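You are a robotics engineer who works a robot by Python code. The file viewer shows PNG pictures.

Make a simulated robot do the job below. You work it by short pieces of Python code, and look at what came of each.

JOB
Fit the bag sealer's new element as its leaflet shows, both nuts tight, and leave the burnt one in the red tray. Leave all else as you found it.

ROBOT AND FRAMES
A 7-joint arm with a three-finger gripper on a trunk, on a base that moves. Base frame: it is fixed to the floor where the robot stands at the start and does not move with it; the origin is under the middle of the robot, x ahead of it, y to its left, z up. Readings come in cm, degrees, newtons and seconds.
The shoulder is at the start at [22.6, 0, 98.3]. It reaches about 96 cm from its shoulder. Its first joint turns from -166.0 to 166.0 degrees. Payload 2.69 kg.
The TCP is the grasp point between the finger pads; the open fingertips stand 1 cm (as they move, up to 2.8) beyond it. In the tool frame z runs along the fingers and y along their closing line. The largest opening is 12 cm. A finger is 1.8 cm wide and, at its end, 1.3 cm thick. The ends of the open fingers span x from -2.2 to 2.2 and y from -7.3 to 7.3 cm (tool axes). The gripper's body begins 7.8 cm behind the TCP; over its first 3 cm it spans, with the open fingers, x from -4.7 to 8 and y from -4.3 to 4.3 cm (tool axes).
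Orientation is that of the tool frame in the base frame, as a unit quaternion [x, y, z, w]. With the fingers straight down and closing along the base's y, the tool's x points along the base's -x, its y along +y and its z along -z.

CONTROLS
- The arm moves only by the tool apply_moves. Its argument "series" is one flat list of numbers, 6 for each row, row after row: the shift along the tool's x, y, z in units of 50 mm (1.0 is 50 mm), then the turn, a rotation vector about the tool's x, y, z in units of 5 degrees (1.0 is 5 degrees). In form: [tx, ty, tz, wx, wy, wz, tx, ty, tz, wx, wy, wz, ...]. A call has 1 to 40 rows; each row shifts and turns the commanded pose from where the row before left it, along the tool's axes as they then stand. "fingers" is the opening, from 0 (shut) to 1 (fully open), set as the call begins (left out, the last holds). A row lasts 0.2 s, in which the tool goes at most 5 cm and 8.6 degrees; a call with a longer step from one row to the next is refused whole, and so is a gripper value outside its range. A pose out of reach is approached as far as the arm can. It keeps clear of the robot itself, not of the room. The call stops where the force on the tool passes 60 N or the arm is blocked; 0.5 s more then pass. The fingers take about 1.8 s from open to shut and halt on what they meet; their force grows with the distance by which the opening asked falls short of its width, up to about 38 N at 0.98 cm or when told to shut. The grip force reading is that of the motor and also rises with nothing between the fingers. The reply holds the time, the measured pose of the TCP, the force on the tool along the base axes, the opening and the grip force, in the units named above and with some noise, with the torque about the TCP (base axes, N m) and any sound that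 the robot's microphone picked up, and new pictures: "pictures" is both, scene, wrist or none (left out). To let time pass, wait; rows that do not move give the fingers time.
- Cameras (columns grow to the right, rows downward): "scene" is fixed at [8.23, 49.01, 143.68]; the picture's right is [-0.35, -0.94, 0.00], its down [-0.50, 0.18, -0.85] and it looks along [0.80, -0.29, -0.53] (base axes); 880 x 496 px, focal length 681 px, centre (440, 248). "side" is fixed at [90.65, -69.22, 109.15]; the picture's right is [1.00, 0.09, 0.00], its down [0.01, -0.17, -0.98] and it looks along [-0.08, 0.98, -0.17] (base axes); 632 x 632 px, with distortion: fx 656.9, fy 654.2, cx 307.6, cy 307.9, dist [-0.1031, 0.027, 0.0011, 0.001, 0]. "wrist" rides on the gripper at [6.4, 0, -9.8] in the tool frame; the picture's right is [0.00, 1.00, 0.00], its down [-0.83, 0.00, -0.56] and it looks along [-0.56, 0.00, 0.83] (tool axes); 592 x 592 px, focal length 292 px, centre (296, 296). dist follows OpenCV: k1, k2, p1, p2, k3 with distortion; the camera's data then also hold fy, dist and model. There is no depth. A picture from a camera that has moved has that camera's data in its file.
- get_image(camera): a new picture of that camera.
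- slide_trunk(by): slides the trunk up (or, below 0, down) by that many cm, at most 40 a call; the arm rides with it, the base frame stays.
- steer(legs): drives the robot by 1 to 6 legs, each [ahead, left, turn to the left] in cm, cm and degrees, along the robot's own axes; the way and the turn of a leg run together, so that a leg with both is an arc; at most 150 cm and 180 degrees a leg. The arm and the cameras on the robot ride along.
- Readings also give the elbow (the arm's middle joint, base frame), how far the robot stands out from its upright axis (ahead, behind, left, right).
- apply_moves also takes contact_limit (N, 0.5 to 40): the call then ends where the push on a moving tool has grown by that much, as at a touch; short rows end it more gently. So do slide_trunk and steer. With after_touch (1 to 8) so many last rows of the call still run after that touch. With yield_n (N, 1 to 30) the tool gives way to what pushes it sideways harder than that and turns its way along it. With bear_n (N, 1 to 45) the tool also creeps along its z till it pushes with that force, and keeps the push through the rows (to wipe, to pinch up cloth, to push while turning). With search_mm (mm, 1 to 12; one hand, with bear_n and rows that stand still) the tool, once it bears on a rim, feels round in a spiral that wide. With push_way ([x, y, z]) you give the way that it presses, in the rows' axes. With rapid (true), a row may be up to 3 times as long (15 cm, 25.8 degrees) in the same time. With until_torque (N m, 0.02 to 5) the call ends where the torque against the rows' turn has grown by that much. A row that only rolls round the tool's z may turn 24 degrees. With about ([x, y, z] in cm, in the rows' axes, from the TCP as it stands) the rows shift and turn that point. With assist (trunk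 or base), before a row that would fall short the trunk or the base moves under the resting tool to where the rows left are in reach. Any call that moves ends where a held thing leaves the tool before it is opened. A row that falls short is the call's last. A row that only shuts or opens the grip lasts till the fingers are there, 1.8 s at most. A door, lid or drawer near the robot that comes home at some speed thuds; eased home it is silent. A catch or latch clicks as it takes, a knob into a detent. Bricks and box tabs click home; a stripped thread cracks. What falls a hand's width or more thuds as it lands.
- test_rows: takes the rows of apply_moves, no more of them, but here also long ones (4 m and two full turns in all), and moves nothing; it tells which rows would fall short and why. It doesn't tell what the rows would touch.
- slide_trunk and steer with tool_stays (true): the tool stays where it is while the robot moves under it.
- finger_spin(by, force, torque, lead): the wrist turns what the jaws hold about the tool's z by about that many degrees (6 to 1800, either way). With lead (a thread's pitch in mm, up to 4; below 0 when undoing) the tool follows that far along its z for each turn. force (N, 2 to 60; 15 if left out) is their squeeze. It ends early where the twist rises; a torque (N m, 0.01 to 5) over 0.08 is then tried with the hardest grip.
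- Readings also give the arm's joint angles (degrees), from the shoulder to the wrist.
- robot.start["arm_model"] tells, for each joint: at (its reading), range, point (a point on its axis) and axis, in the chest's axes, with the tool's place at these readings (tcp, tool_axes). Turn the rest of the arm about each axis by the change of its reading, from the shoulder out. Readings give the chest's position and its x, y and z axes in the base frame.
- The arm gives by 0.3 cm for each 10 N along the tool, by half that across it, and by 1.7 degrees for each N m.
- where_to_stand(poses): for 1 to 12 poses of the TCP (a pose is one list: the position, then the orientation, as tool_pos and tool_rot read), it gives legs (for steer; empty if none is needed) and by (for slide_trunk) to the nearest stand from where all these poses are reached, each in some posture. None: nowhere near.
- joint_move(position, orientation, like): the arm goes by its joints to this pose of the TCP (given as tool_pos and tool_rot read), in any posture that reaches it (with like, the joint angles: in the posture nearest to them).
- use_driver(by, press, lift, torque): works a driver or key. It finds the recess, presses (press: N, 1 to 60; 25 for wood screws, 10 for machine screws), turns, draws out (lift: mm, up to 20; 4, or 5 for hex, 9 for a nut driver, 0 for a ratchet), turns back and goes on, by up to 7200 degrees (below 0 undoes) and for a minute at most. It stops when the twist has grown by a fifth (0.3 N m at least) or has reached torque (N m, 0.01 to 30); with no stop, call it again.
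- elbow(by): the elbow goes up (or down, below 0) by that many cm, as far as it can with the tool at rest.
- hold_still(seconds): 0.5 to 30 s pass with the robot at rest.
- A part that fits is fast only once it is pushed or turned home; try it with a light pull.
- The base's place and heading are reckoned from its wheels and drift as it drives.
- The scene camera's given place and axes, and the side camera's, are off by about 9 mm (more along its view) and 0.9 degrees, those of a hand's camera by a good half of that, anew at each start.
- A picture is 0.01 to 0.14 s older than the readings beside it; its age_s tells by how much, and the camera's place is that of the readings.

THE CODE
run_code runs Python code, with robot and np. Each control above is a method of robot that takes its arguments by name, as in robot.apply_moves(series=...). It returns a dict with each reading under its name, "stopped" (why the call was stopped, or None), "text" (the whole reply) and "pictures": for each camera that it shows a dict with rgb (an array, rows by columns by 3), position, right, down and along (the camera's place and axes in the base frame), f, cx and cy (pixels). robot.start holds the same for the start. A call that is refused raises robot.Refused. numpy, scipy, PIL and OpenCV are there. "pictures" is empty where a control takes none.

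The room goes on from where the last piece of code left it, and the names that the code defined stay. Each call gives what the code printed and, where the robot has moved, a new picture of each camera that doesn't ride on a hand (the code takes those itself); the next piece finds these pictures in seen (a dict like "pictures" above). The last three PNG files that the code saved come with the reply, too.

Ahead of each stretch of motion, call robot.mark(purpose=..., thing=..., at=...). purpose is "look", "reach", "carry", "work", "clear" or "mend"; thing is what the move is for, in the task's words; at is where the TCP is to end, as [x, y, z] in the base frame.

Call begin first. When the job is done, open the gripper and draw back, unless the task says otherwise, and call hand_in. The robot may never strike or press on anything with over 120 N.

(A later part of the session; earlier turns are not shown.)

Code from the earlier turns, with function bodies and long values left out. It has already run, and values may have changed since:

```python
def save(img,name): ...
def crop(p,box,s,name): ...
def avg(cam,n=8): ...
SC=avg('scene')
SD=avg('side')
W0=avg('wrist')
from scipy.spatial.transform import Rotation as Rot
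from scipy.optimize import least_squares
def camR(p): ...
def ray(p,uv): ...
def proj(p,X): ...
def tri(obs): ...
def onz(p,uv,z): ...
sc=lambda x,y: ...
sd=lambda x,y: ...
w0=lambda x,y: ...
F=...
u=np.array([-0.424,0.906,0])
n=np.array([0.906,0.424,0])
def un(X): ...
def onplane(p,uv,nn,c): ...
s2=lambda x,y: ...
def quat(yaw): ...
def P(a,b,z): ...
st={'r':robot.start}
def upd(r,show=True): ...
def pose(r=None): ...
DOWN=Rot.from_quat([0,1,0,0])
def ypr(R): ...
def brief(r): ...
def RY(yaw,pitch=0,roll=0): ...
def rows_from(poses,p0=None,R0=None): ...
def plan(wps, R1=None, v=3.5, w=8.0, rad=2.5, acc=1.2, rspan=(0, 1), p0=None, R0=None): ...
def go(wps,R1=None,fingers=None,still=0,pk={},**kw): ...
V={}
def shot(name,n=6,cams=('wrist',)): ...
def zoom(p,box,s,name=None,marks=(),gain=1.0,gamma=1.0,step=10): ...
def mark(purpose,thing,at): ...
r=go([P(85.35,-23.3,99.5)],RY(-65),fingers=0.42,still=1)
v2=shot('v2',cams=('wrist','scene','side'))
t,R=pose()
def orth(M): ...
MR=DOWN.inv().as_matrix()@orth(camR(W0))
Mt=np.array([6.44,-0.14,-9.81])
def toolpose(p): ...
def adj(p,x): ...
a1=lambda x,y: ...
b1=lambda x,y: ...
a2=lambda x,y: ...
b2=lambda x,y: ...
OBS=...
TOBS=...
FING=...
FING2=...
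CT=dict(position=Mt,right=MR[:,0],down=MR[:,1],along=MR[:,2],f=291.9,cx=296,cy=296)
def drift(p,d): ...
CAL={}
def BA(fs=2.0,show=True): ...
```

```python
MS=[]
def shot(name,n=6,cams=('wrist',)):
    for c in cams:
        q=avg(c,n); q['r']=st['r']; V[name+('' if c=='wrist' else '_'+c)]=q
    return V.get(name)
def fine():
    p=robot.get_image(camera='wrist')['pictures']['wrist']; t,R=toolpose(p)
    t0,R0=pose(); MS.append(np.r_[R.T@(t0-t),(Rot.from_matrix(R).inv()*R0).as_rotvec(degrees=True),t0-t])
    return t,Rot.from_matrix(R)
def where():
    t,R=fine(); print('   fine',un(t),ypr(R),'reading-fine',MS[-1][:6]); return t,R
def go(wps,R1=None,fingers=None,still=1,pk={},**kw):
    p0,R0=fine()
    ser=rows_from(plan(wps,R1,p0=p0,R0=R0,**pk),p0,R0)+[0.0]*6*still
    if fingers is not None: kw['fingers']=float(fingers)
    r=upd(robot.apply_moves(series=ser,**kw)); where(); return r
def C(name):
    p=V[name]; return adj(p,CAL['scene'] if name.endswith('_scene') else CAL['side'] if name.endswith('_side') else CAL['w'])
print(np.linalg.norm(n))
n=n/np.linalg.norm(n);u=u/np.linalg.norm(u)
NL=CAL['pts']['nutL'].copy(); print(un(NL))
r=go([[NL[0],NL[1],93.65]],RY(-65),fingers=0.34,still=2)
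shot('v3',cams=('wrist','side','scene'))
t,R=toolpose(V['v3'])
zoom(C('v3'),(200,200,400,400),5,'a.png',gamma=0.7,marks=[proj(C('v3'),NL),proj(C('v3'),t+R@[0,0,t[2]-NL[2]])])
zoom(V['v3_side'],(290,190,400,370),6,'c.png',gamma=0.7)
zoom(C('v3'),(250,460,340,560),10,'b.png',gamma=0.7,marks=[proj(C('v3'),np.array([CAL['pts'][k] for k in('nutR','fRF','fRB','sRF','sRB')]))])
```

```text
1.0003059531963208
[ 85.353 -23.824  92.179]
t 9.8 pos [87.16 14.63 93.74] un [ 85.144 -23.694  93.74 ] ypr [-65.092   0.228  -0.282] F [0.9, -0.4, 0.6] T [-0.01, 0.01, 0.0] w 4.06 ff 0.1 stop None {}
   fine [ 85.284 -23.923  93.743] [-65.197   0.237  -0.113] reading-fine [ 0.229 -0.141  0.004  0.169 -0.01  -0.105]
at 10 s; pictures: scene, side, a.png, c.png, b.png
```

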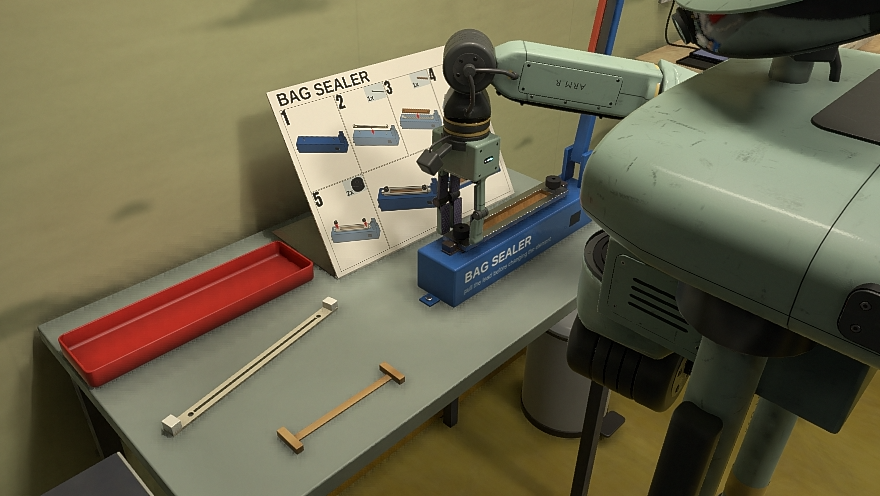

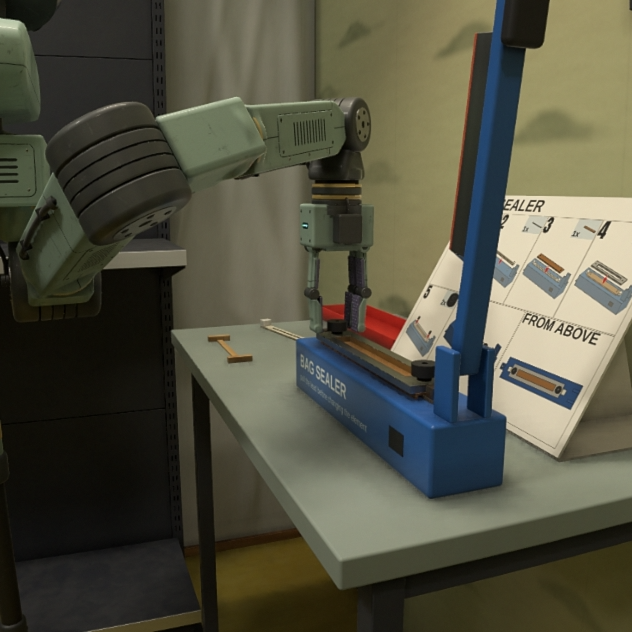

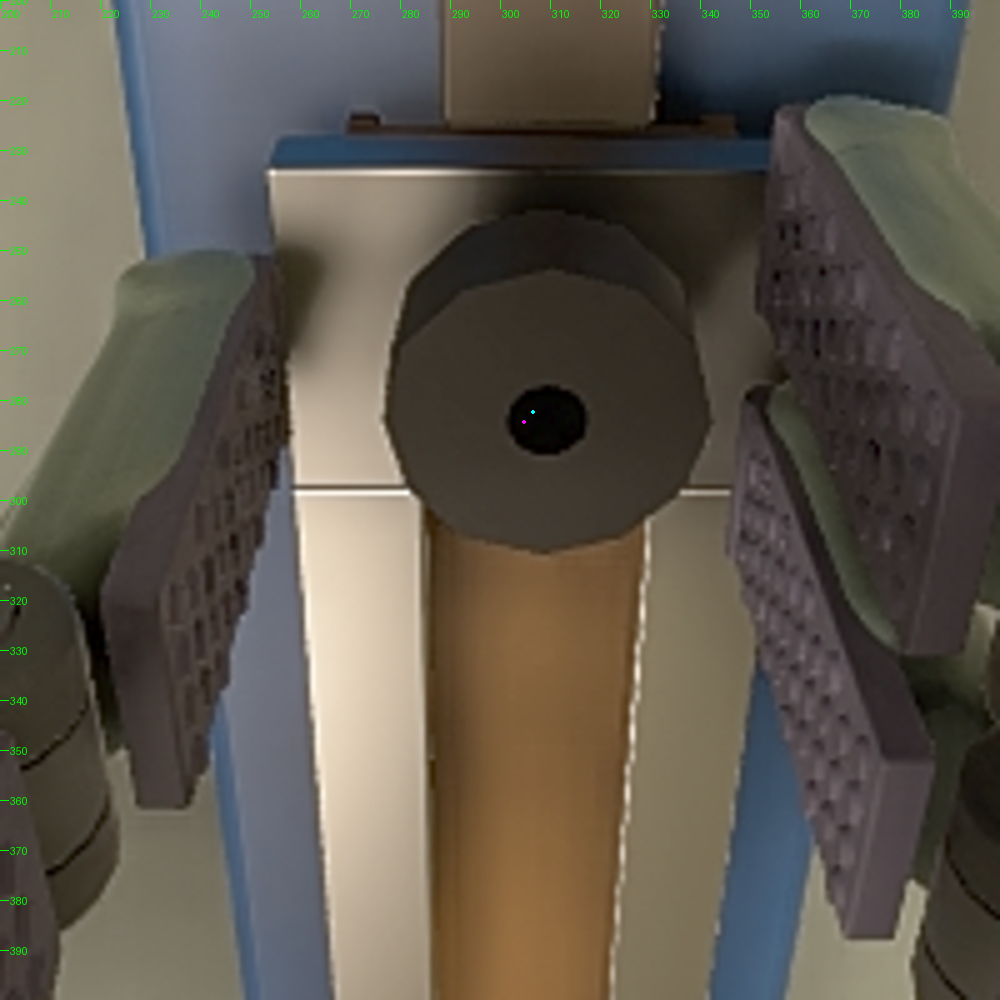

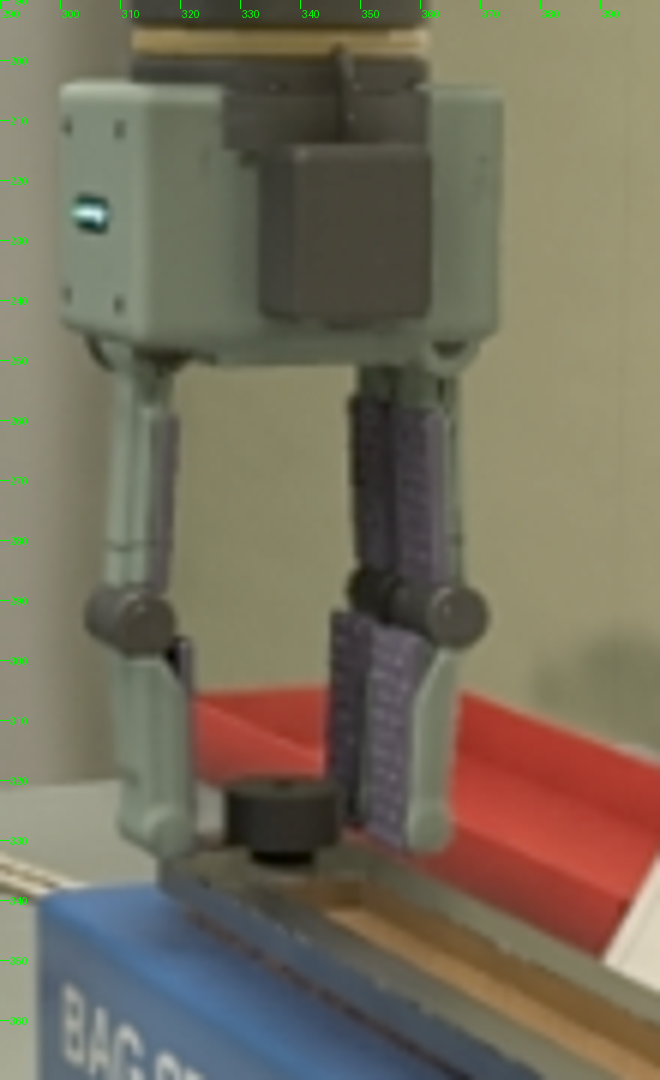

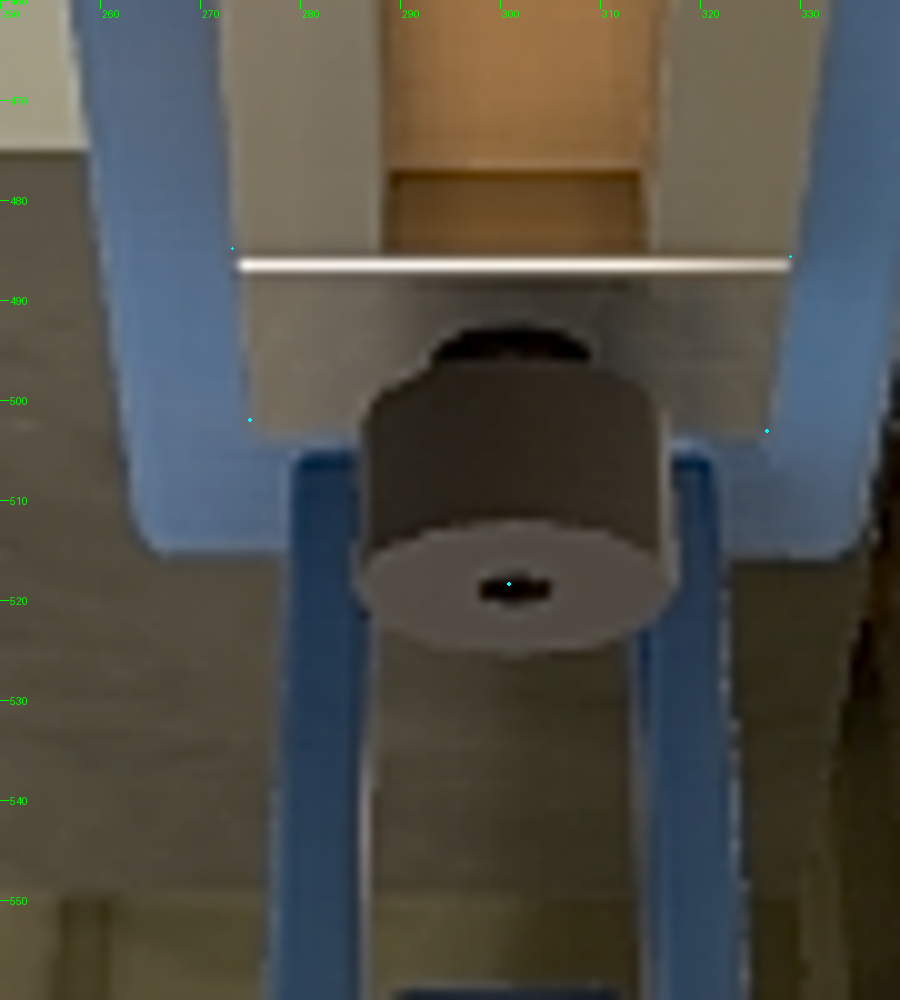

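```python
a3=lambda x,y:(200+x/5,200+y/5); b3=lambda x,y:(250+x/10,460+y/10)
OBS+=[('v3','nutL',a3(547,420),.3),('v3','nutR',b3(514,589),.3),('v3','fLF',a3(267,171),.5),('v3','sLF',a3(291,487),.5),('v3','fRF',b3(254,437),.7),('v3','fRB',b3(769,440),.7),('v3','sRF',b3(237,261),.5),('v3','sRB',b3(793,261),.5)]
TOBS+=[('side','v3','led',(290+91/6,190+214/6),.3)]
FING3=[((0.9,-2.03),a3(272,256)),((2.2,2.03),a3(778,107)),((0.4,2.03),a3(756,305)),((-0.4,2.03),a3(744,392)),((-2.2,2.03),a3(727,555))]
Mt=np.array([6.39,-0.10,-9.80]); CT['position']=Mt
def prior(p):
    t,R=toolpose(p); r=p.get('r',robot.start); t0,R0=pose(r)
    return (t+t0)/2, Rot.concatenate([Rot.from_matrix(R),R0]).mean()
def camat(t,R,ct):
    q=dict(ct); q['position']=t+R.apply(ct['position'])
    for k in('right','down','along'): q[k]=R.apply(ct[k])
    return q
def BA(fs=1.2,show=True):
    names=sorted({o[1] for o in OBS}); tn=sorted({o[2] for o in TOBS}); vs=sorted({o[0] for o in OBS}-{'scene','side'})
    base=lambda v: SC if v=='scene' else SD if v=='side' else V[v]
    X0=[tri([(base(o[0]),o[2]) for o in OBS if o[1]==k])[0] for k in names]
    pr={k:prior(V[k]) for k in vs}; o0=22+6*len(vs)
    x0=np.r_[np.zeros(21),2.6,np.zeros(6*len(vs)),np.ravel(X0),np.tile([0,-4.3,-11],len(tn))]
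    def tp(x):
        T={}
        for i,k in enumerate(vs):
            d=x[22+6*i:28+6*i]; t,R=pr[k][0]+d[:3],Rot.from_rotvec(d[3:],degrees=True)*pr[k][1]
            if k=='w0': D=Rot.from_euler('z',x[20],degrees=True); t,R=D.apply(t)+[x[18],x[19],0],D*R
            T[k]=(t,R)
        return T
    def res(x,v=False):
        ct=adj(CT,x[:6]); T=tp(x); cams={k:camat(*T[k],ct) for k in vs}; cams.update(scene=adj(SC,x[6:12]),side=adj(SD,x[12:18]))
        pts=dict(zip(names+tn,x[o0:].reshape(-1,3))); out=[]
        for c,k,uv,s in OBS:
            e=proj(cams[c],pts[k])-uv; out+=list(e/s)
            if v and np.abs(e/s).max()>1.3: print(c,k,e)
        for c,w,k,uv,s in TOBS:
            t,R=T[w]; e=proj(cams[c],t+R.apply(pts[k]))-uv; out+=list(e/s)
            if v: print(c,w,k,e)
        for X,uv in FING+[((a,b,x[21]),uv) for (a,b),uv in FING2]+[((a,b,x[21]+.055),uv) for (a,b),uv in FING3]:
            e=proj(ct,np.array(X))-uv; out+=list(e/fs)
        for a,b in [('fLF','fLB'),('fLF','fRF'),('fLB','fRB'),('sLF','sLB'),('sLF','sRF'),('sLB','sRB'),('nutL','nutR'),('bLF','bLB'),('topFL','topFR'),('botFL','botFR')]: out.append((pts[a][2]-pts[b][2])/.015)
        for s_ in 'fs':
            out+=list((pts[s_+'LF']-pts[s_+'LB']-pts[s_+'RF']+pts[s_+'RB'])/.01); out.append((pts[s_+'LF']-pts[s_+'LB'])@(pts[s_+'LF']-pts[s_+'RF'])/22/.01)
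        led=pts['led']
        return np.r_[out,x[:3]/[.4,.4,.9],x[3:6]/.5,x[6:9]/1.2,x[9:12]/.9,x[12:15]/1.2,x[15:18]/.9,x[18:21]/.6,x[22:o0]/np.tile([.06,.06,.05,.09,.09,.09],len(vs)),led[0]/.05,(led[1]+4.3)/.07]
    s=least_squares(res,x0,loss='soft_l1',f_scale=2); x=s.x; sd_=np.sqrt(np.diag(np.linalg.inv(s.jac.T@s.jac)))
    if show: res(x,True)
    CAL.update(w=x[:6],ct=adj(CT,x[:6]),scene=x[6:12],side=x[12:18],pts=dict(zip(names+tn,x[o0:].reshape(-1,3))),T=tp(x))
    print('cost',s.cost,'wrist',x[:6],sd_[:6],'cam in tool',CAL['ct']['position'],'\nscene',x[6:12],'side',x[12:18],'drift',x[18:21],'tip',x[21])
    for i,k in enumerate(vs): print(k,un(CAL['T'][k][0]),ypr(CAL['T'][k][1]),x[22+6*i:28+6*i])
    for i,k in enumerate(names): print(k,un(CAL['pts'][k]),sd_[o0+3*i:o0+3+3*i])
BA()
t,R=CAL['T']['v3']; print('nut in tool',R.inv().apply(CAL['pts']['nutL']-t))
cs,cd=adj(SC,CAL['scene']),adj(SD,CAL['side']); n0=un(CAL['pts']['nutR'])[0]
for k,uv,dn in [('padlow',s2(206,372),0),('padhigh',s2(290,0),0),('cheek top front',s2(222,545),-2)]: print(k,un(onplane(cs,uv,n,n0+dn)))
print('padlow',un(tri([(cs,s2(217,374)),(cd,sd(595,242))])[0]))
```

```text
scene fRF [ 1.229 -0.858]
side w0 led [-0.021 -0.045]
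side v1 led [ 0.031 -0.127]
side v2 led [-0.076  0.294]
scene v2 led [ 0.053 -0.066]
side v3 led [-0.035 -0.078]
cost 26.374544058577357 wrist [-0.239 -0.521  1.242  0.172 -0.007  0.18 ] [0.047 0.029 0.035 0.105 0.19  0.156] cam in tool [ 6.131 -0.339 -8.478] 
scene [-0.141  0.072 -0.557 -0.553  1.068 -0.367] side [ 0.562  0.331 -0.042 -0.068 -0.352  0.098] drift [-0.01   0.135  0.264] tip 2.7116091090650607
v1 [ 84.645 -28.173 102.872] [24.882  0.036  0.002] [ 0.047 -0.012 -0.028  0.009 -0.02  -0.065]
v2 [ 85.592 -23.423  99.486] [-64.853   0.029   0.192] [-0.005 -0.001  0.036  0.025  0.047  0.024]
v3 [ 85.162 -23.757  93.734] [-65.116   0.246  -0.183] [-0.041  0.01  -0.013  0.019 -0.008  0.029]
w0 [ 53.228 -37.39   93.401] [ 0.267  0.037 -0.009] [-0.     0.001  0.006 -0.009 -0.021  0.002]
bLB [ 86.245 -20.529  90.577] [0.05  0.047 0.105]
bLF [ 84.503 -20.531  90.577] [0.048 0.047 0.105]
botFL [ 81.534 -18.521  82.17 ] [0.174 0.213 0.145]
botFR [ 81.42  -54.986  82.171] [0.157 0.203 0.144]
fLB [ 87.751 -22.303  90.425] [0.05  0.043 0.09 ]
fLF [ 83.017 -22.278  90.422] [0.044 0.044 0.089]
fRB [ 87.611 -48.105  90.425] [0.1   0.125 0.09 ]
fRF [ 82.879 -48.079  90.42 ] [0.094 0.128 0.089]
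leafL [ 99.249 -10.759  82.5  ] [0.172 0.177 0.232]
nutL [ 85.366 -23.751  92.133] [0.043 0.041 0.081]
nutR [ 85.237 -46.606  92.14 ] [0.089 0.116 0.081]
sLB [ 87.736 -25.553  90.415] [0.051 0.045 0.09 ]
sLF [ 82.99  -25.525  90.414] [0.044 0.048 0.089]
sRB [ 87.622 -44.844  90.413] [0.091 0.11  0.09 ]
sRF [ 82.878 -44.815  90.412] [0.086 0.113 0.089]
screw [ 85.396 -17.128  82.582] [0.063 0.062 0.167]
sock [ 81.253 -48.629  85.313] [0.102 0.136 0.108]
tabFR [ 70.533 -60.898  81.778] [0.173 0.223 0.151]
topFL [ 81.608 -18.48   88.826] [0.086 0.093 0.116]
topFR [ 81.37  -54.838  88.827] [0.154 0.193 0.116]
nut in tool [-0.001  0.209  1.6  ]
padlow [ 85.237 -51.619 103.64 ]
padhigh [ 85.237 -54.499 119.994]
cheek top front [ 83.237 -51.852  95.374]
padlow [ 84.584 -51.521 103.784]
at 10 s; pictures: none, as the robot has not moved
```

```python
st['c']=CAL['T']['v3']
def meas():
    p=robot.get_image(camera='wrist')['pictures']['wrist']; p['r']=st['r']; return prior(p)
def where():
    t,R=meas(); c,Rc=st['c']; print('   meas',un(t),ypr(R),' cmd',un(c),ypr(Rc)); return t,R
def run(poses,still=1,fingers=None,**kw):
    ser=rows_from(poses,*st['c'])+[0.0]*6*still
    if fingers is not None: kw['fingers']=float(fingers)
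    r=upd(robot.apply_moves(series=ser,**kw))
    if r['stopped']: st['c']=meas()
    elif poses: st['c']=poses[-1]
    where(); return r
def go(wps,R1=None,pk={},**kw): return run(plan(wps,R1,p0=st['c'][0],R0=st['c'][1],**pk),**kw)
def C(name,T=None):
    p=V[name]
    if name.endswith('_scene'): return adj(p,CAL['scene'])
    if name.endswith('_side'): return adj(p,CAL['side'])
    q=camat(*(T or CAL['T'].get(name) or prior(p)),CAL['ct']); q['rgb']=p['rgb']; return q
NL=CAL['pts']['nutL'].copy(); NR=CAL['pts']['nutR'].copy()
Z=lambda X,z: np.array([X[0],X[1],z])
go([Z(NL,93.63)],RY(-65),fingers=0.30)
mark('work','left nut',Z(NL,94.1))
r=upd(robot.finger_spin(by=-1800,lead=-1.0,force=20,torque=1.5)); print(r['text']); where()
shot('v4',cams=('wrist','side'))
zoom(V['v4'],(150,150,450,450),3,'a.png',gamma=0.7)
zoom(V['v4_side'],(280,190,400,370),6,'c.png',gamma=0.7)
```

```text
t 10.5 pos [87.26 14.77 93.66] un [ 85.294 -23.609  93.66 ] ypr [-65.092   0.      0.   ] F [0.6, 0.2, 0.9] T [-0.02, -0.01, 0.01] w 3.66 ff 0.0 stop None {}
   meas [ 85.349 -23.628  93.608] [-65.074  -0.027   0.021]  cmd [ 85.366 -23.751  93.63 ] [-65.   0.   0.]
t 71.3 pos [87.35 14.69 93.94] un [ 85.342 -23.72   93.94 ] ypr [45.283  0.115 -0.573] F [-0.6, -0.1, 0.1] T [-0.01, 0.02, -0.01] w 3.9 ff 0.0 stop None {}
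time_s: 71.3
tool_pos: [87.35, 14.69, 93.94]
tool_rot: [-0.385, 0.923, -0.005, 0.001]
force: [-0.6, -0.1, 0.1]
mean force: [-0.15, -0.06, -1.29]
torque: [-0.01, 0.02, -0.01]
grip_width: 3.9
finger_force: 0.0
joint angles: [75.8, 92.7, -59.3, 120.8, -71.2, 114.9, -150.6]
elbow: [75.51, -15.27, 101.6]
trunk travel left (down, up): [-55.9, 5.5]
robot x, y, heading: [29.99, 1.31, 24.7]
stands out: [62.8, 30.6, 30.6, 41.0]
chest position: [41.56, 6.31, 98.05]
chest axes: [[0.907, 0.421, 0.0], [-0.421, 0.907, 0.0], [0.0, 0.0, 1.0]]
fingers rolled: -710.0
strokes: 12
   meas [ 85.346 -23.792  93.909] [45.344  0.15  -0.558]  cmd [ 85.366 -23.751  93.63 ] [-65.   0.   0.]
at 71 s; pictures: scene, side, a.png, c.png
```

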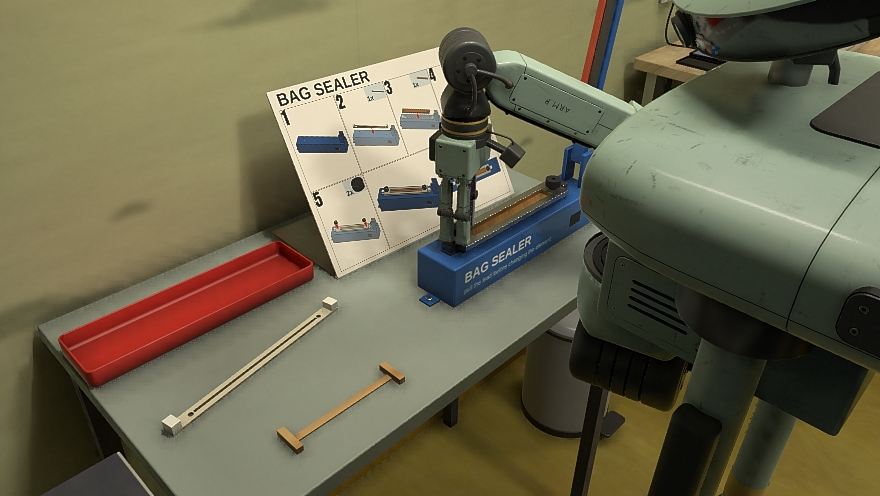

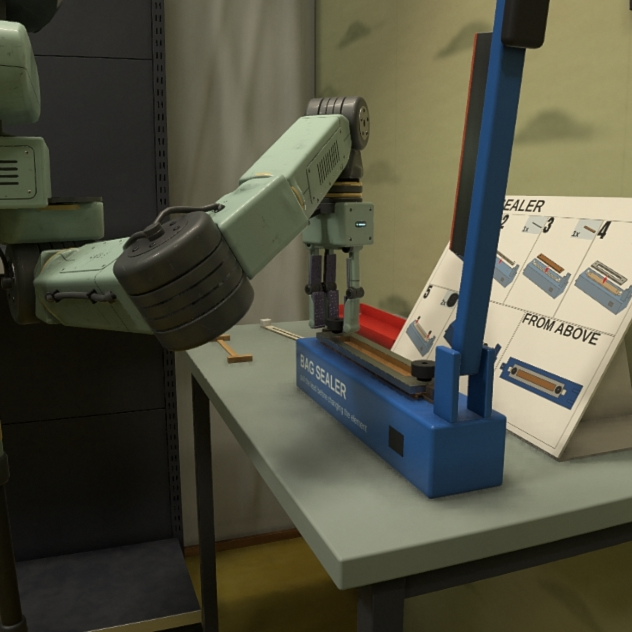

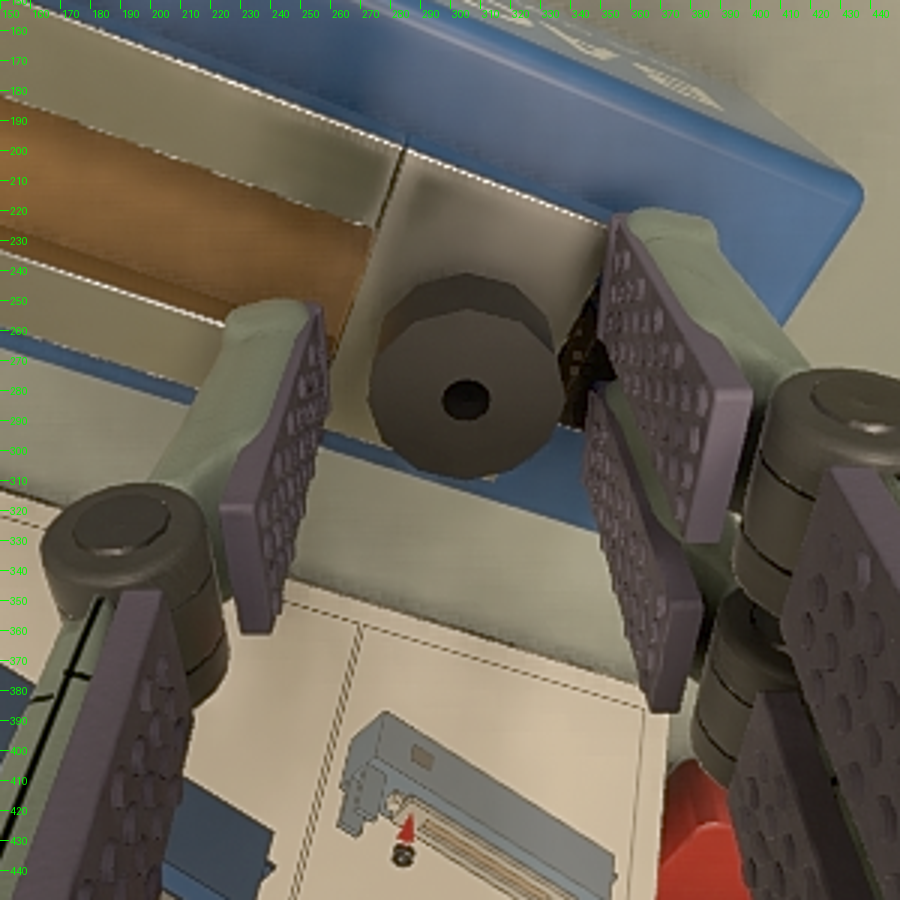

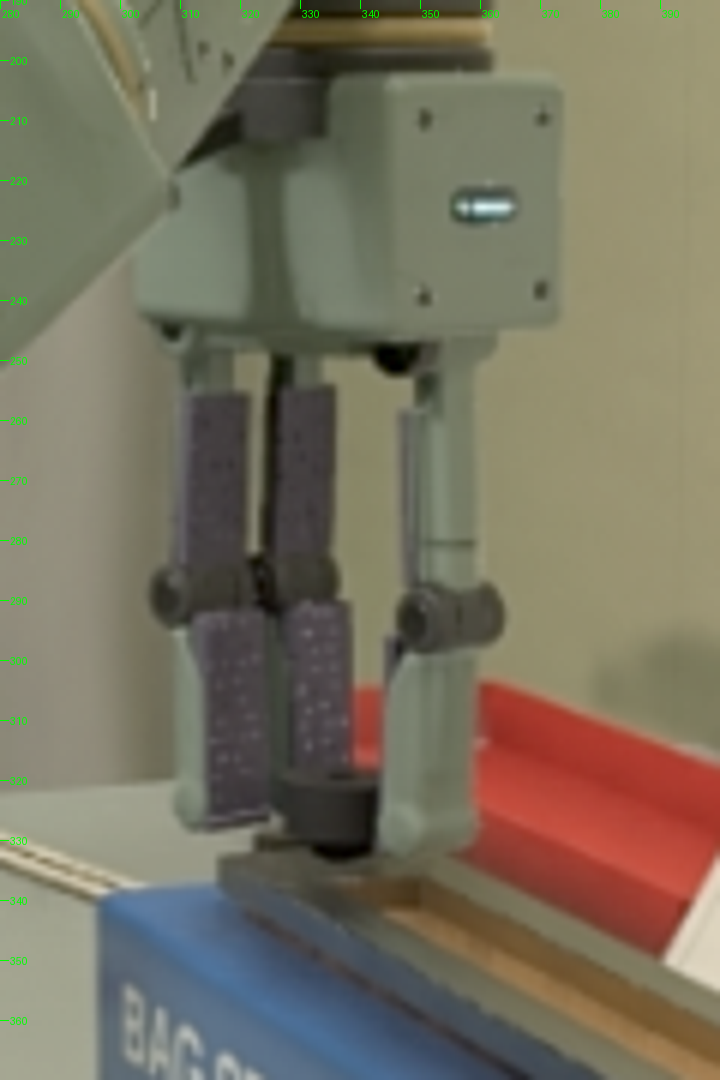

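```python
def brief(r):
    p,R=pose(r); print('t',r['time_s'],'un',un(p),'ypr',ypr(R),'F',r['force'],'mF',r.get('mean force'),'T',r['torque'],'w',r['grip_width'],'ff',r['finger_force'],'j67',r['joint angles'][5:],'stop',r['stopped'], {k:r[k] for k in r if k not in robot.start and k!='mean force'})
def grip(w,still=2): return run([],still=still,fingers=w/12)
def roll_poses(p0,p1,y0,y1,step=22):
    N=int(np.ceil(abs(y1-y0)/step))+1; sp=np.ones(N); sp[0]=sp[-1]=0.5; f=np.cumsum(sp)/sp.sum()
    return [(p0+(p1-p0)*x,RY(y0+(y1-y0)*x)) for x in f]
def nut_px(q,guess=(305,284),rad=14):
    g=q['rgb'].astype(float).sum(2); x0,y0=int(guess[0]),int(guess[1]); w=g[y0-rad:y0+rad,x0-rad:x0+rad]
    lo,hi=np.percentile(w,3),np.median(w); m=np.clip((hi-w)/(hi-lo)*2-0.4,0,1); yy,xx=np.mgrid[y0-rad:y0+rad,x0-rad:x0+rad]+.5
    return np.array([(xx*m).sum()/m.sum(),(yy*m).sum()/m.sum()]),m.sum()
print(nut_px(V['v3'],(309,284)),nut_px(V['v4']))
st['c']=meas(); y=ypr(st['c'][1])[0]
r=run(roll_poses(st['c'][0],Z(NL,93.85),y,-225)); print(r['joint angles'],r['elbow'])
q=shot('v5'); print(nut_px(q)); zoom(q,(0,0,592,592),2,'a.png',gamma=0.8,step=50)
```

```text
(array([309.515, 284.086]), np.float64(175.6222222222222)) (array([305.387, 283.469]), np.float64(170.95294117647057))
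t 74.5 un [ 85.22  -23.674  93.91 ] ypr [134.822   0.132   0.317] F [0.7, 0.2, 0.8] mF None T [0.02, -0.02, -0.01] w 3.9 ff 0.0 j67 [94.4, 110.3] stop None {"joints allow a turn about the tool's z of": [0.0, -290.0]}
   meas [ 85.202 -23.802  93.856] [134.848   0.065   0.384]  cmd [ 85.366 -23.751  93.85 ] [135.   0.   0.]
[85.7, 112.8, -70.2, 120.7, -60.3, 94.4, 110.3] [69.57, -16.76, 113.32]
(array([302.263, 283.195]), np.float64(175.53333333333336))
at 75 s; pictures: scene, side, a.png
```

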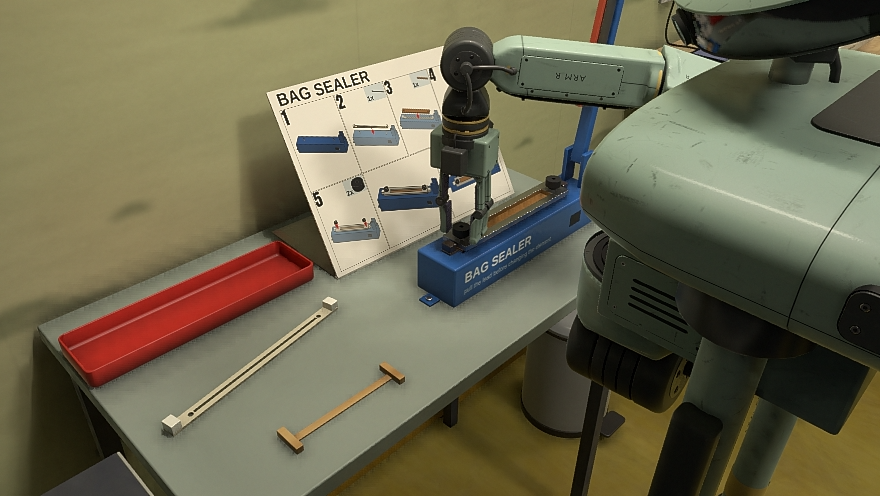

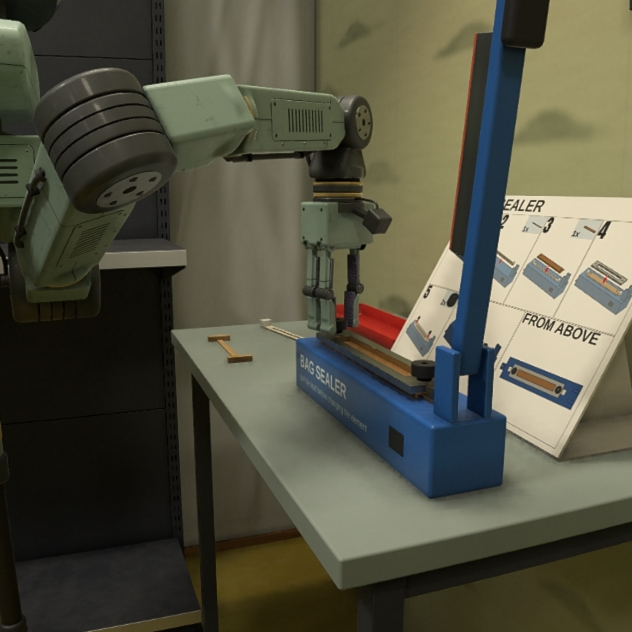

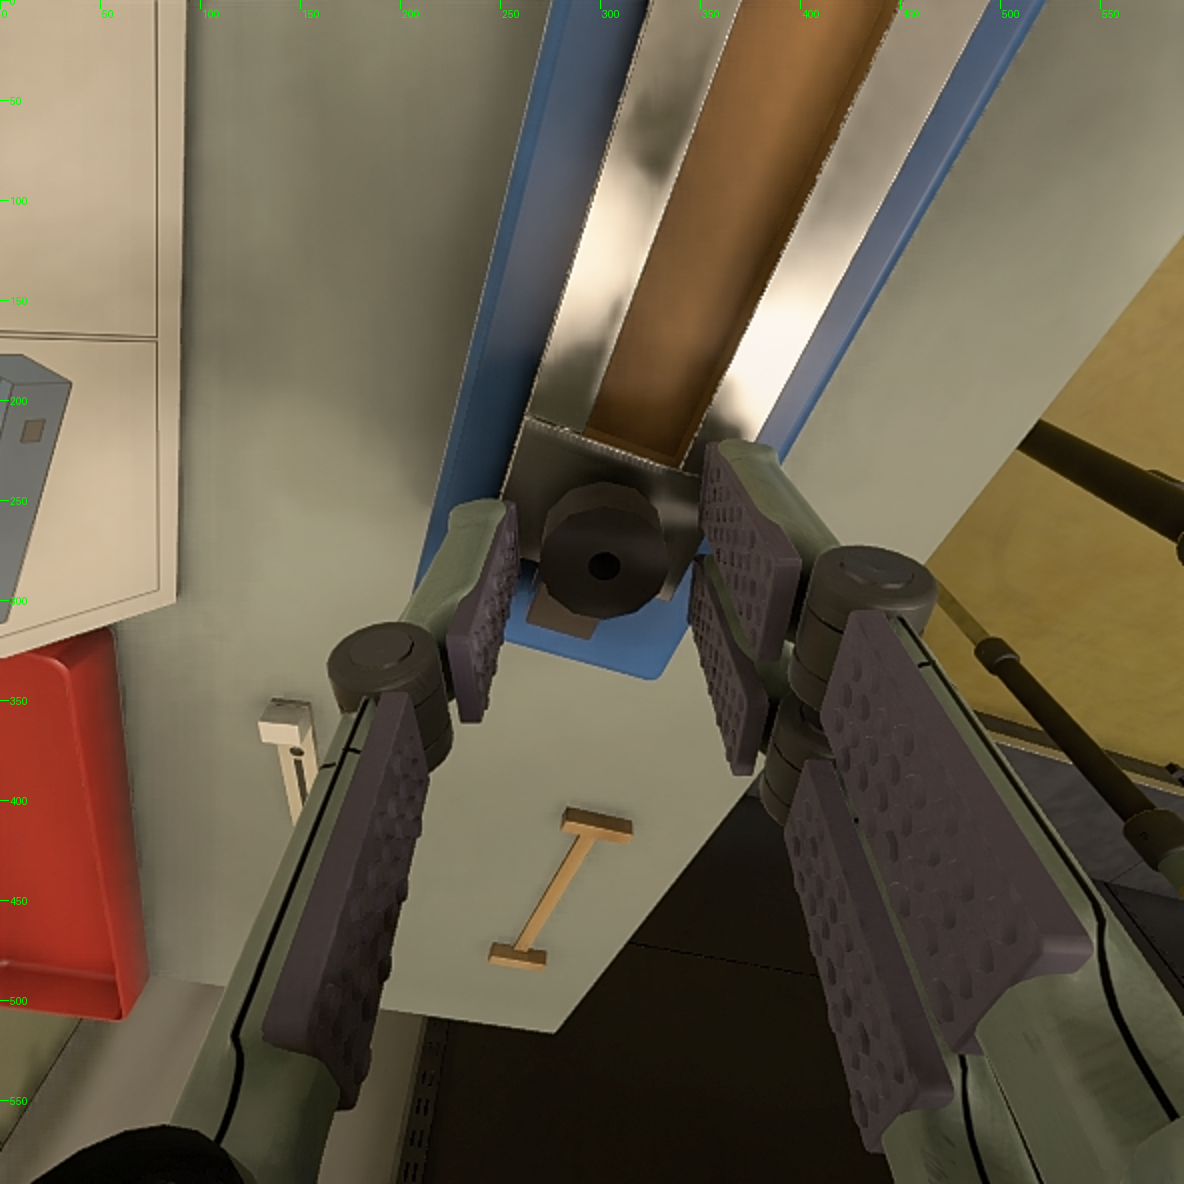

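```python
st['c']=meas()
z=93.85
run([(Z(NL,z),RY(-225))],fingers=2.2/12,still=4)
q=shot('g1'); print(nut_px(q))
run(roll_poses(Z(NL,z),Z(NL,z+0.067+0.15),-225,15),still=3)
q=shot('g2',cams=('wrist','side')); print(nut_px(q))
zoom(V['g2'],(150,150,450,450),3,'a.png',gamma=0.7)
zoom(V['g2_side'],(290,280,390,360),8,'c.png',gamma=0.7)
```

```text
t 75.6 un [ 85.387 -23.764  93.89 ] ypr [134.972  -0.256  -0.018] F [-2.3, -1.0, -0.4] mF [-2.05, -1.77, 0.24] T [-0.06, 0.07, 0.06] w 2.59 ff 13.7 j67 [94.2, 110.1] stop None {"joints allow a turn about the tool's z of": [0.0, -290.0]}
   meas [ 85.352 -23.808  93.871] [134.922  -0.227   0.046]  cmd [ 85.366 -23.751  93.85 ] [135.   0.   0.]
(array([305.426, 284.466]), np.float64(169.9304347826087))
t 78.7 un [ 85.211 -23.858  93.99 ] ypr [15.06   0.129 -0.099] F [-5.1, -4.2, -0.6] mF [-5.03, -4.47, -0.43] T [-0.11, 0.12, -0.01] w 2.59 ff 13.2 j67 [101.3, -126.4] stop None {"joints allow a turn about the tool's z of": [40.0, -50.0]}
   meas [ 85.232 -23.854  93.966] [15.142  0.148 -0.086]  cmd [ 85.366 -23.751  94.067] [15.  0.  0.]
(array([305.234, 283.83 ]), np.float64(175.45079365079363))
at 79 s; pictures: scene, side, a.png, c.png
```

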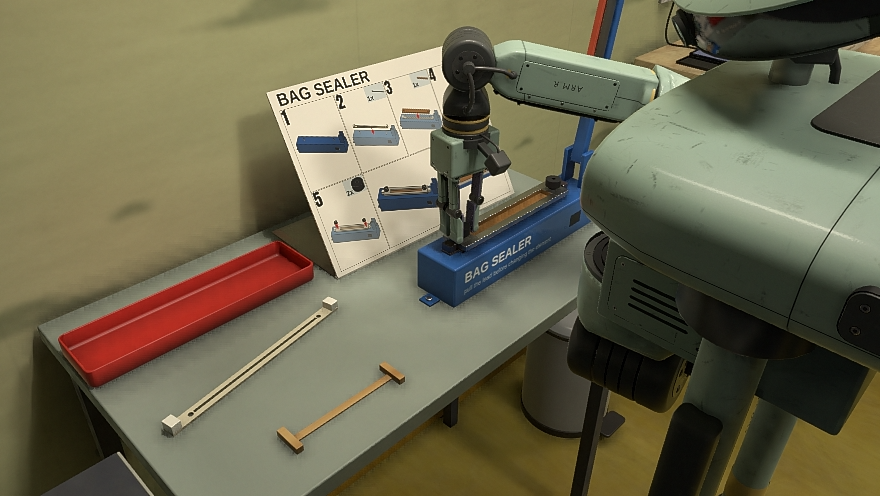

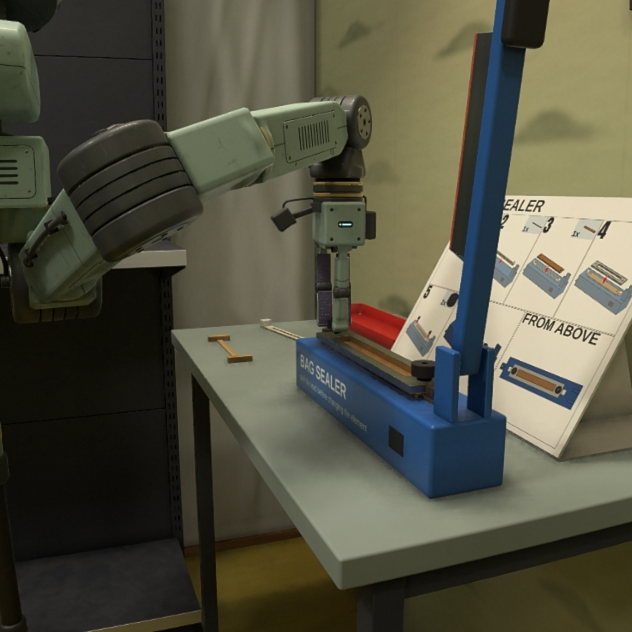

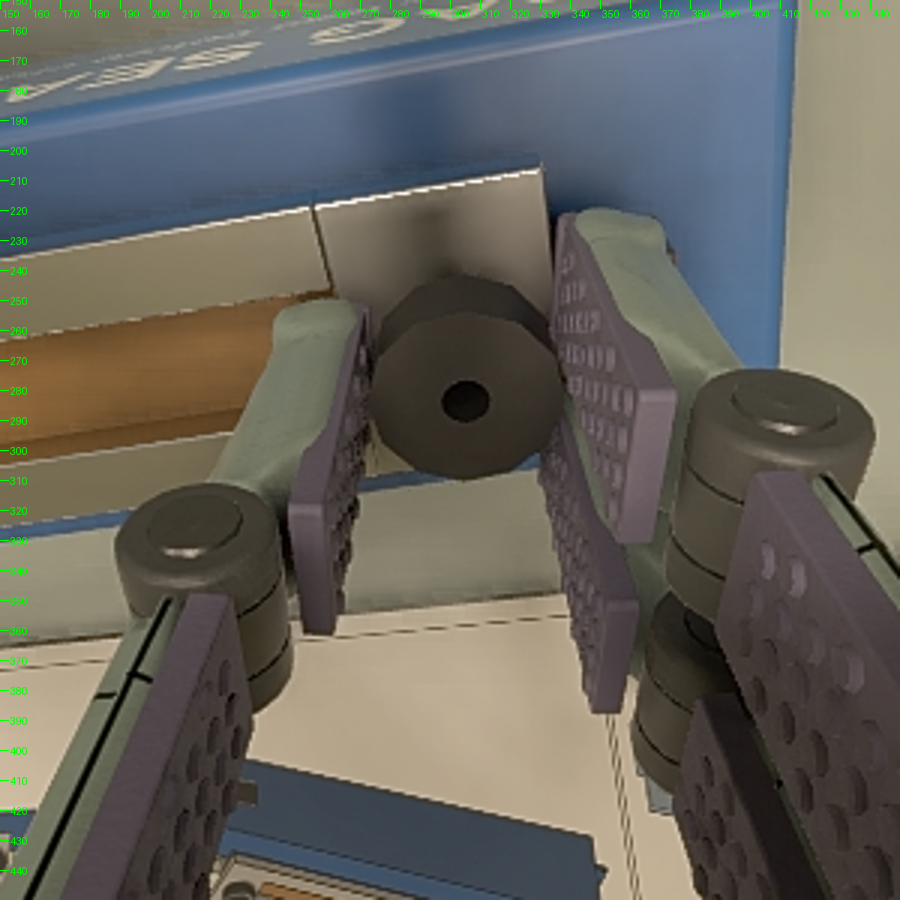

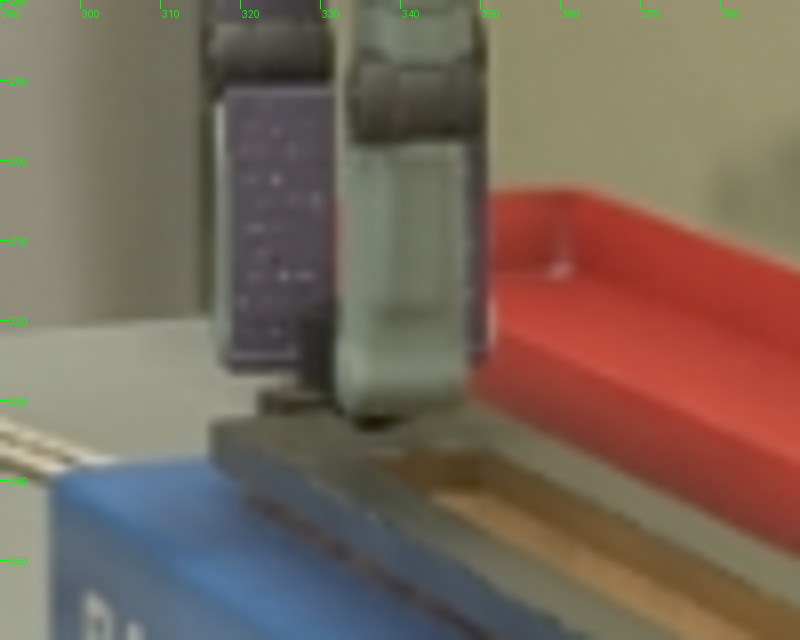

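```python
AL=P(85.27,-23.78,0)
run([(Z(AL,94.27),RY(15))],still=3)
q=shot('g3'); print(nut_px(q))
```

```text
t 79.6 un [ 85.207 -23.867  93.99 ] ypr [15.174  0.     0.   ] F [-1.4, -2.2, -5.4] mF [-1.88, -2.36, -5.02] T [-0.14, 0.08, -0.03] w 2.59 ff 13.4 j67 [101.2, -126.4] stop None {"joints allow a turn about the tool's z of": [40.0, -50.0]}
   meas [ 85.226 -23.822  94.029] [15.115  0.052  0.018]  cmd [ 85.27 -23.78  94.27] [15.  0.  0.]
(array([305.294, 283.843]), np.float64(174.74426229508197))
at 80 s; pictures: scene, side
```

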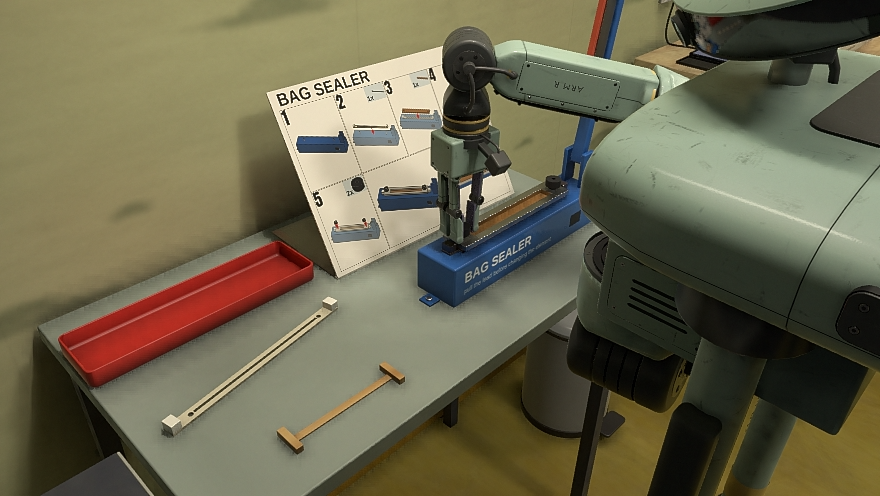

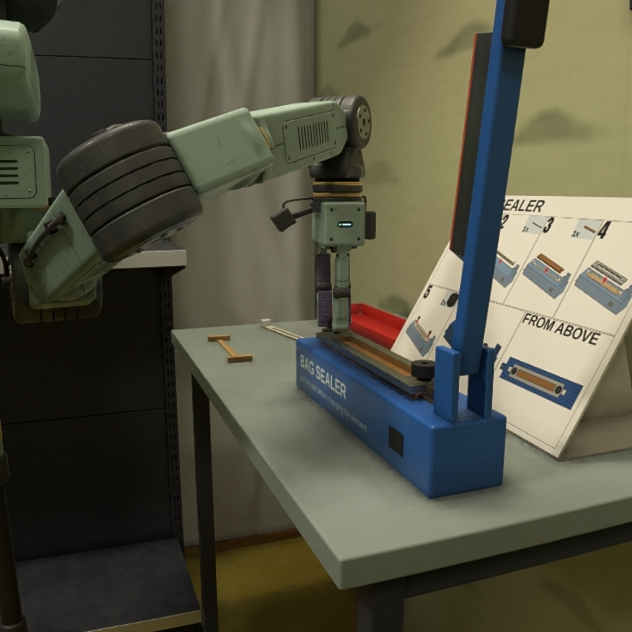

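```python
AL=P(85.25,-23.79,0)
zL=93.92; tot=950
def Fun(r): return un(np.array(r.get('mean force',r['force'])))
for k in range(4):
    c=st['c']
    run([c]+roll_poses(c[0],Z(AL,zL),15,-225),fingers=3.6/12,still=0)
    run([],fingers=2.15/12,still=1); px0=nut_px(shot('g',2))[0]
    r=run(roll_poses(Z(AL,zL),Z(AL,zL+0.40),-225,15),still=2); tot+=240; zL+=0.067
    px=nut_px(shot('g',2))[0]; print('>>>',tot,Fun(r),px0,px)
    if Fun(r)[2]>-2.5 or r['stopped']: break
shot('g',cams=('wrist','side'))
zoom(V['g'],(150,150,450,450),3,'a.png',gamma=0.7)
zoom(V['g_side'],(290,280,390,360),8,'c.png',gamma=0.7)
```

```text
t 83.3 un [ 85.256 -23.879  93.99 ] ypr [134.972  -0.132  -0.317] F [0.0, 0.2, -0.2] mF None T [0.04, 0.0, -0.01] w 3.64 ff 0.0 j67 [94.8, 110.2] stop None {"joints allow a turn about the tool's z of": [0.0, -290.0]}
   meas [ 85.283 -23.873  93.987] [134.958  -0.131  -0.303]  cmd [ 85.25 -23.79  93.92] [135.   0.   0.]
t 84.1 un [ 85.233 -23.835  94.04 ] ypr [134.972  -0.237  -0.274] F [-1.4, -0.2, 0.6] mF [-0.92, 0.28, 0.34] T [0.0, 0.04, 0.0] w 2.61 ff 14.9 j67 [94.8, 110.1] stop None {"joints allow a turn about the tool's z of": [0.0, -290.0]}
   meas [ 85.295 -23.858  94.064] [135.037  -0.246  -0.266]  cmd [ 85.25 -23.79  93.92] [135.   0.   0.]
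t 87.0 un [ 85.252 -23.7    94.19 ] ypr [15.515  0.083  0.243] F [-4.8, -1.2, -7.0] mF [-4.55, -1.39, -7.37] T [-0.12, 0.15, -0.02] w 2.61 ff 15.5 j67 [102.9, -126.3] stop None {"joints allow a turn about the tool's z of": [40.0, -50.0]}
   meas [ 85.241 -23.726  94.115] [15.573  0.137  0.257]  cmd [ 85.25 -23.79  94.32] [15.  0.  0.]
>>> 1190 [-4.71  0.67 -7.37] [305.101 284.091] [305.278 283.579]
t 90.9 un [ 85.472 -23.748  94.06 ] ypr [134.972  -0.175  -0.423] F [-0.1, -0.3, -0.4] mF None T [0.03, -0.01, -0.01] w 3.64 ff 0.0 j67 [94.8, 110.4] stop None {"joints allow a turn about the tool's z of": [0.0, -290.0]}
   meas [ 85.44  -23.845  94.046] [135.024  -0.098  -0.306]  cmd [ 85.25  -23.79   93.987] [135.   0.   0.]
t 91.7 un [ 85.418 -23.745  94.06 ] ypr [135.078  -0.131  -0.318] F [-0.8, -0.9, 0.5] mF [-0.64, -0.66, 0.46] T [-0.07, 0.0, 0.04] w 2.56 ff 14.7 j67 [94.8, 110.3] stop None {"joints allow a turn about the tool's z of": [0.0, -290.0]}
   meas [ 85.388 -23.842  94.046] [135.113  -0.075  -0.204]  cmd [ 85.25  -23.79   93.987] [135.   0.   0.]
t 94.6 un [ 85.232 -23.812  94.15 ] ypr [15.402  0.295  0.387] F [-4.5, -1.2, -11.7] mF [-4.22, -1.77, -11.67] T [-0.1, 0.12, -0.01] w 2.56 ff 14.3 j67 [102.4, -126.4] stop None {"joints allow a turn about the tool's z of": [40.0, -50.0]}
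   meas [ 85.243 -23.88   94.106] [15.425  0.321  0.386]  cmd [ 85.25  -23.79   94.387] [15.  0.  0.]
>>> 1430 [ -4.572   0.186 -11.67 ] [305.368 285.046] [305.611 284.364]
t 98.3 un [ 85.488 -23.833  94.09 ] ypr [135.077   0.124  -0.299] F [-0.6, -0.1, -0.6] mF None T [-0.03, 0.01, -0.03] w 3.66 ff 0.2 j67 [96.1, 110.7] stop None {"joints allow a turn about the tool's z of": [10.0, -290.0]}
   meas [ 85.407 -23.842  94.087] [135.079   0.133  -0.273]  cmd [ 85.25  -23.79   94.054] [135.   0.   0.]
t 99.1 un [ 85.461 -23.842  94.1  ] ypr [135.077   0.124  -0.299] F [-1.5, -0.8, -0.8] mF [-0.31, -0.5, 0.06] T [-0.05, 0.02, 0.01] w 2.64 ff 15.9 j67 [96.1, 110.7] stop None {"joints allow a turn about the tool's z of": [10.0, -290.0]}
   meas [ 85.38  -23.851  94.098] [135.069   0.127  -0.267]  cmd [ 85.25  -23.79   94.054] [135.   0.   0.]
t 102.2 un [ 85.349 -23.823  94.69 ] ypr [15.174 -0.144  0.212] F [0.2, -0.8, -0.4] mF [0.61, 0.22, -0.1] T [0.02, 0.01, 0.0] w 2.64 ff 15.7 j67 [100.7, -127.2] stop None {"joints allow a turn about the tool's z of": [30.0, -50.0]}
   meas [ 85.356 -23.778  94.627] [15.204 -0.126  0.337]  cmd [ 85.25  -23.79   94.454] [15.  0.  0.]
>>> 1670 [ 0.646 -0.059 -0.1  ] [304.978 285.442] [304.953 285.194]
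at 102 s; pictures: scene, side, a.png, c.png
```

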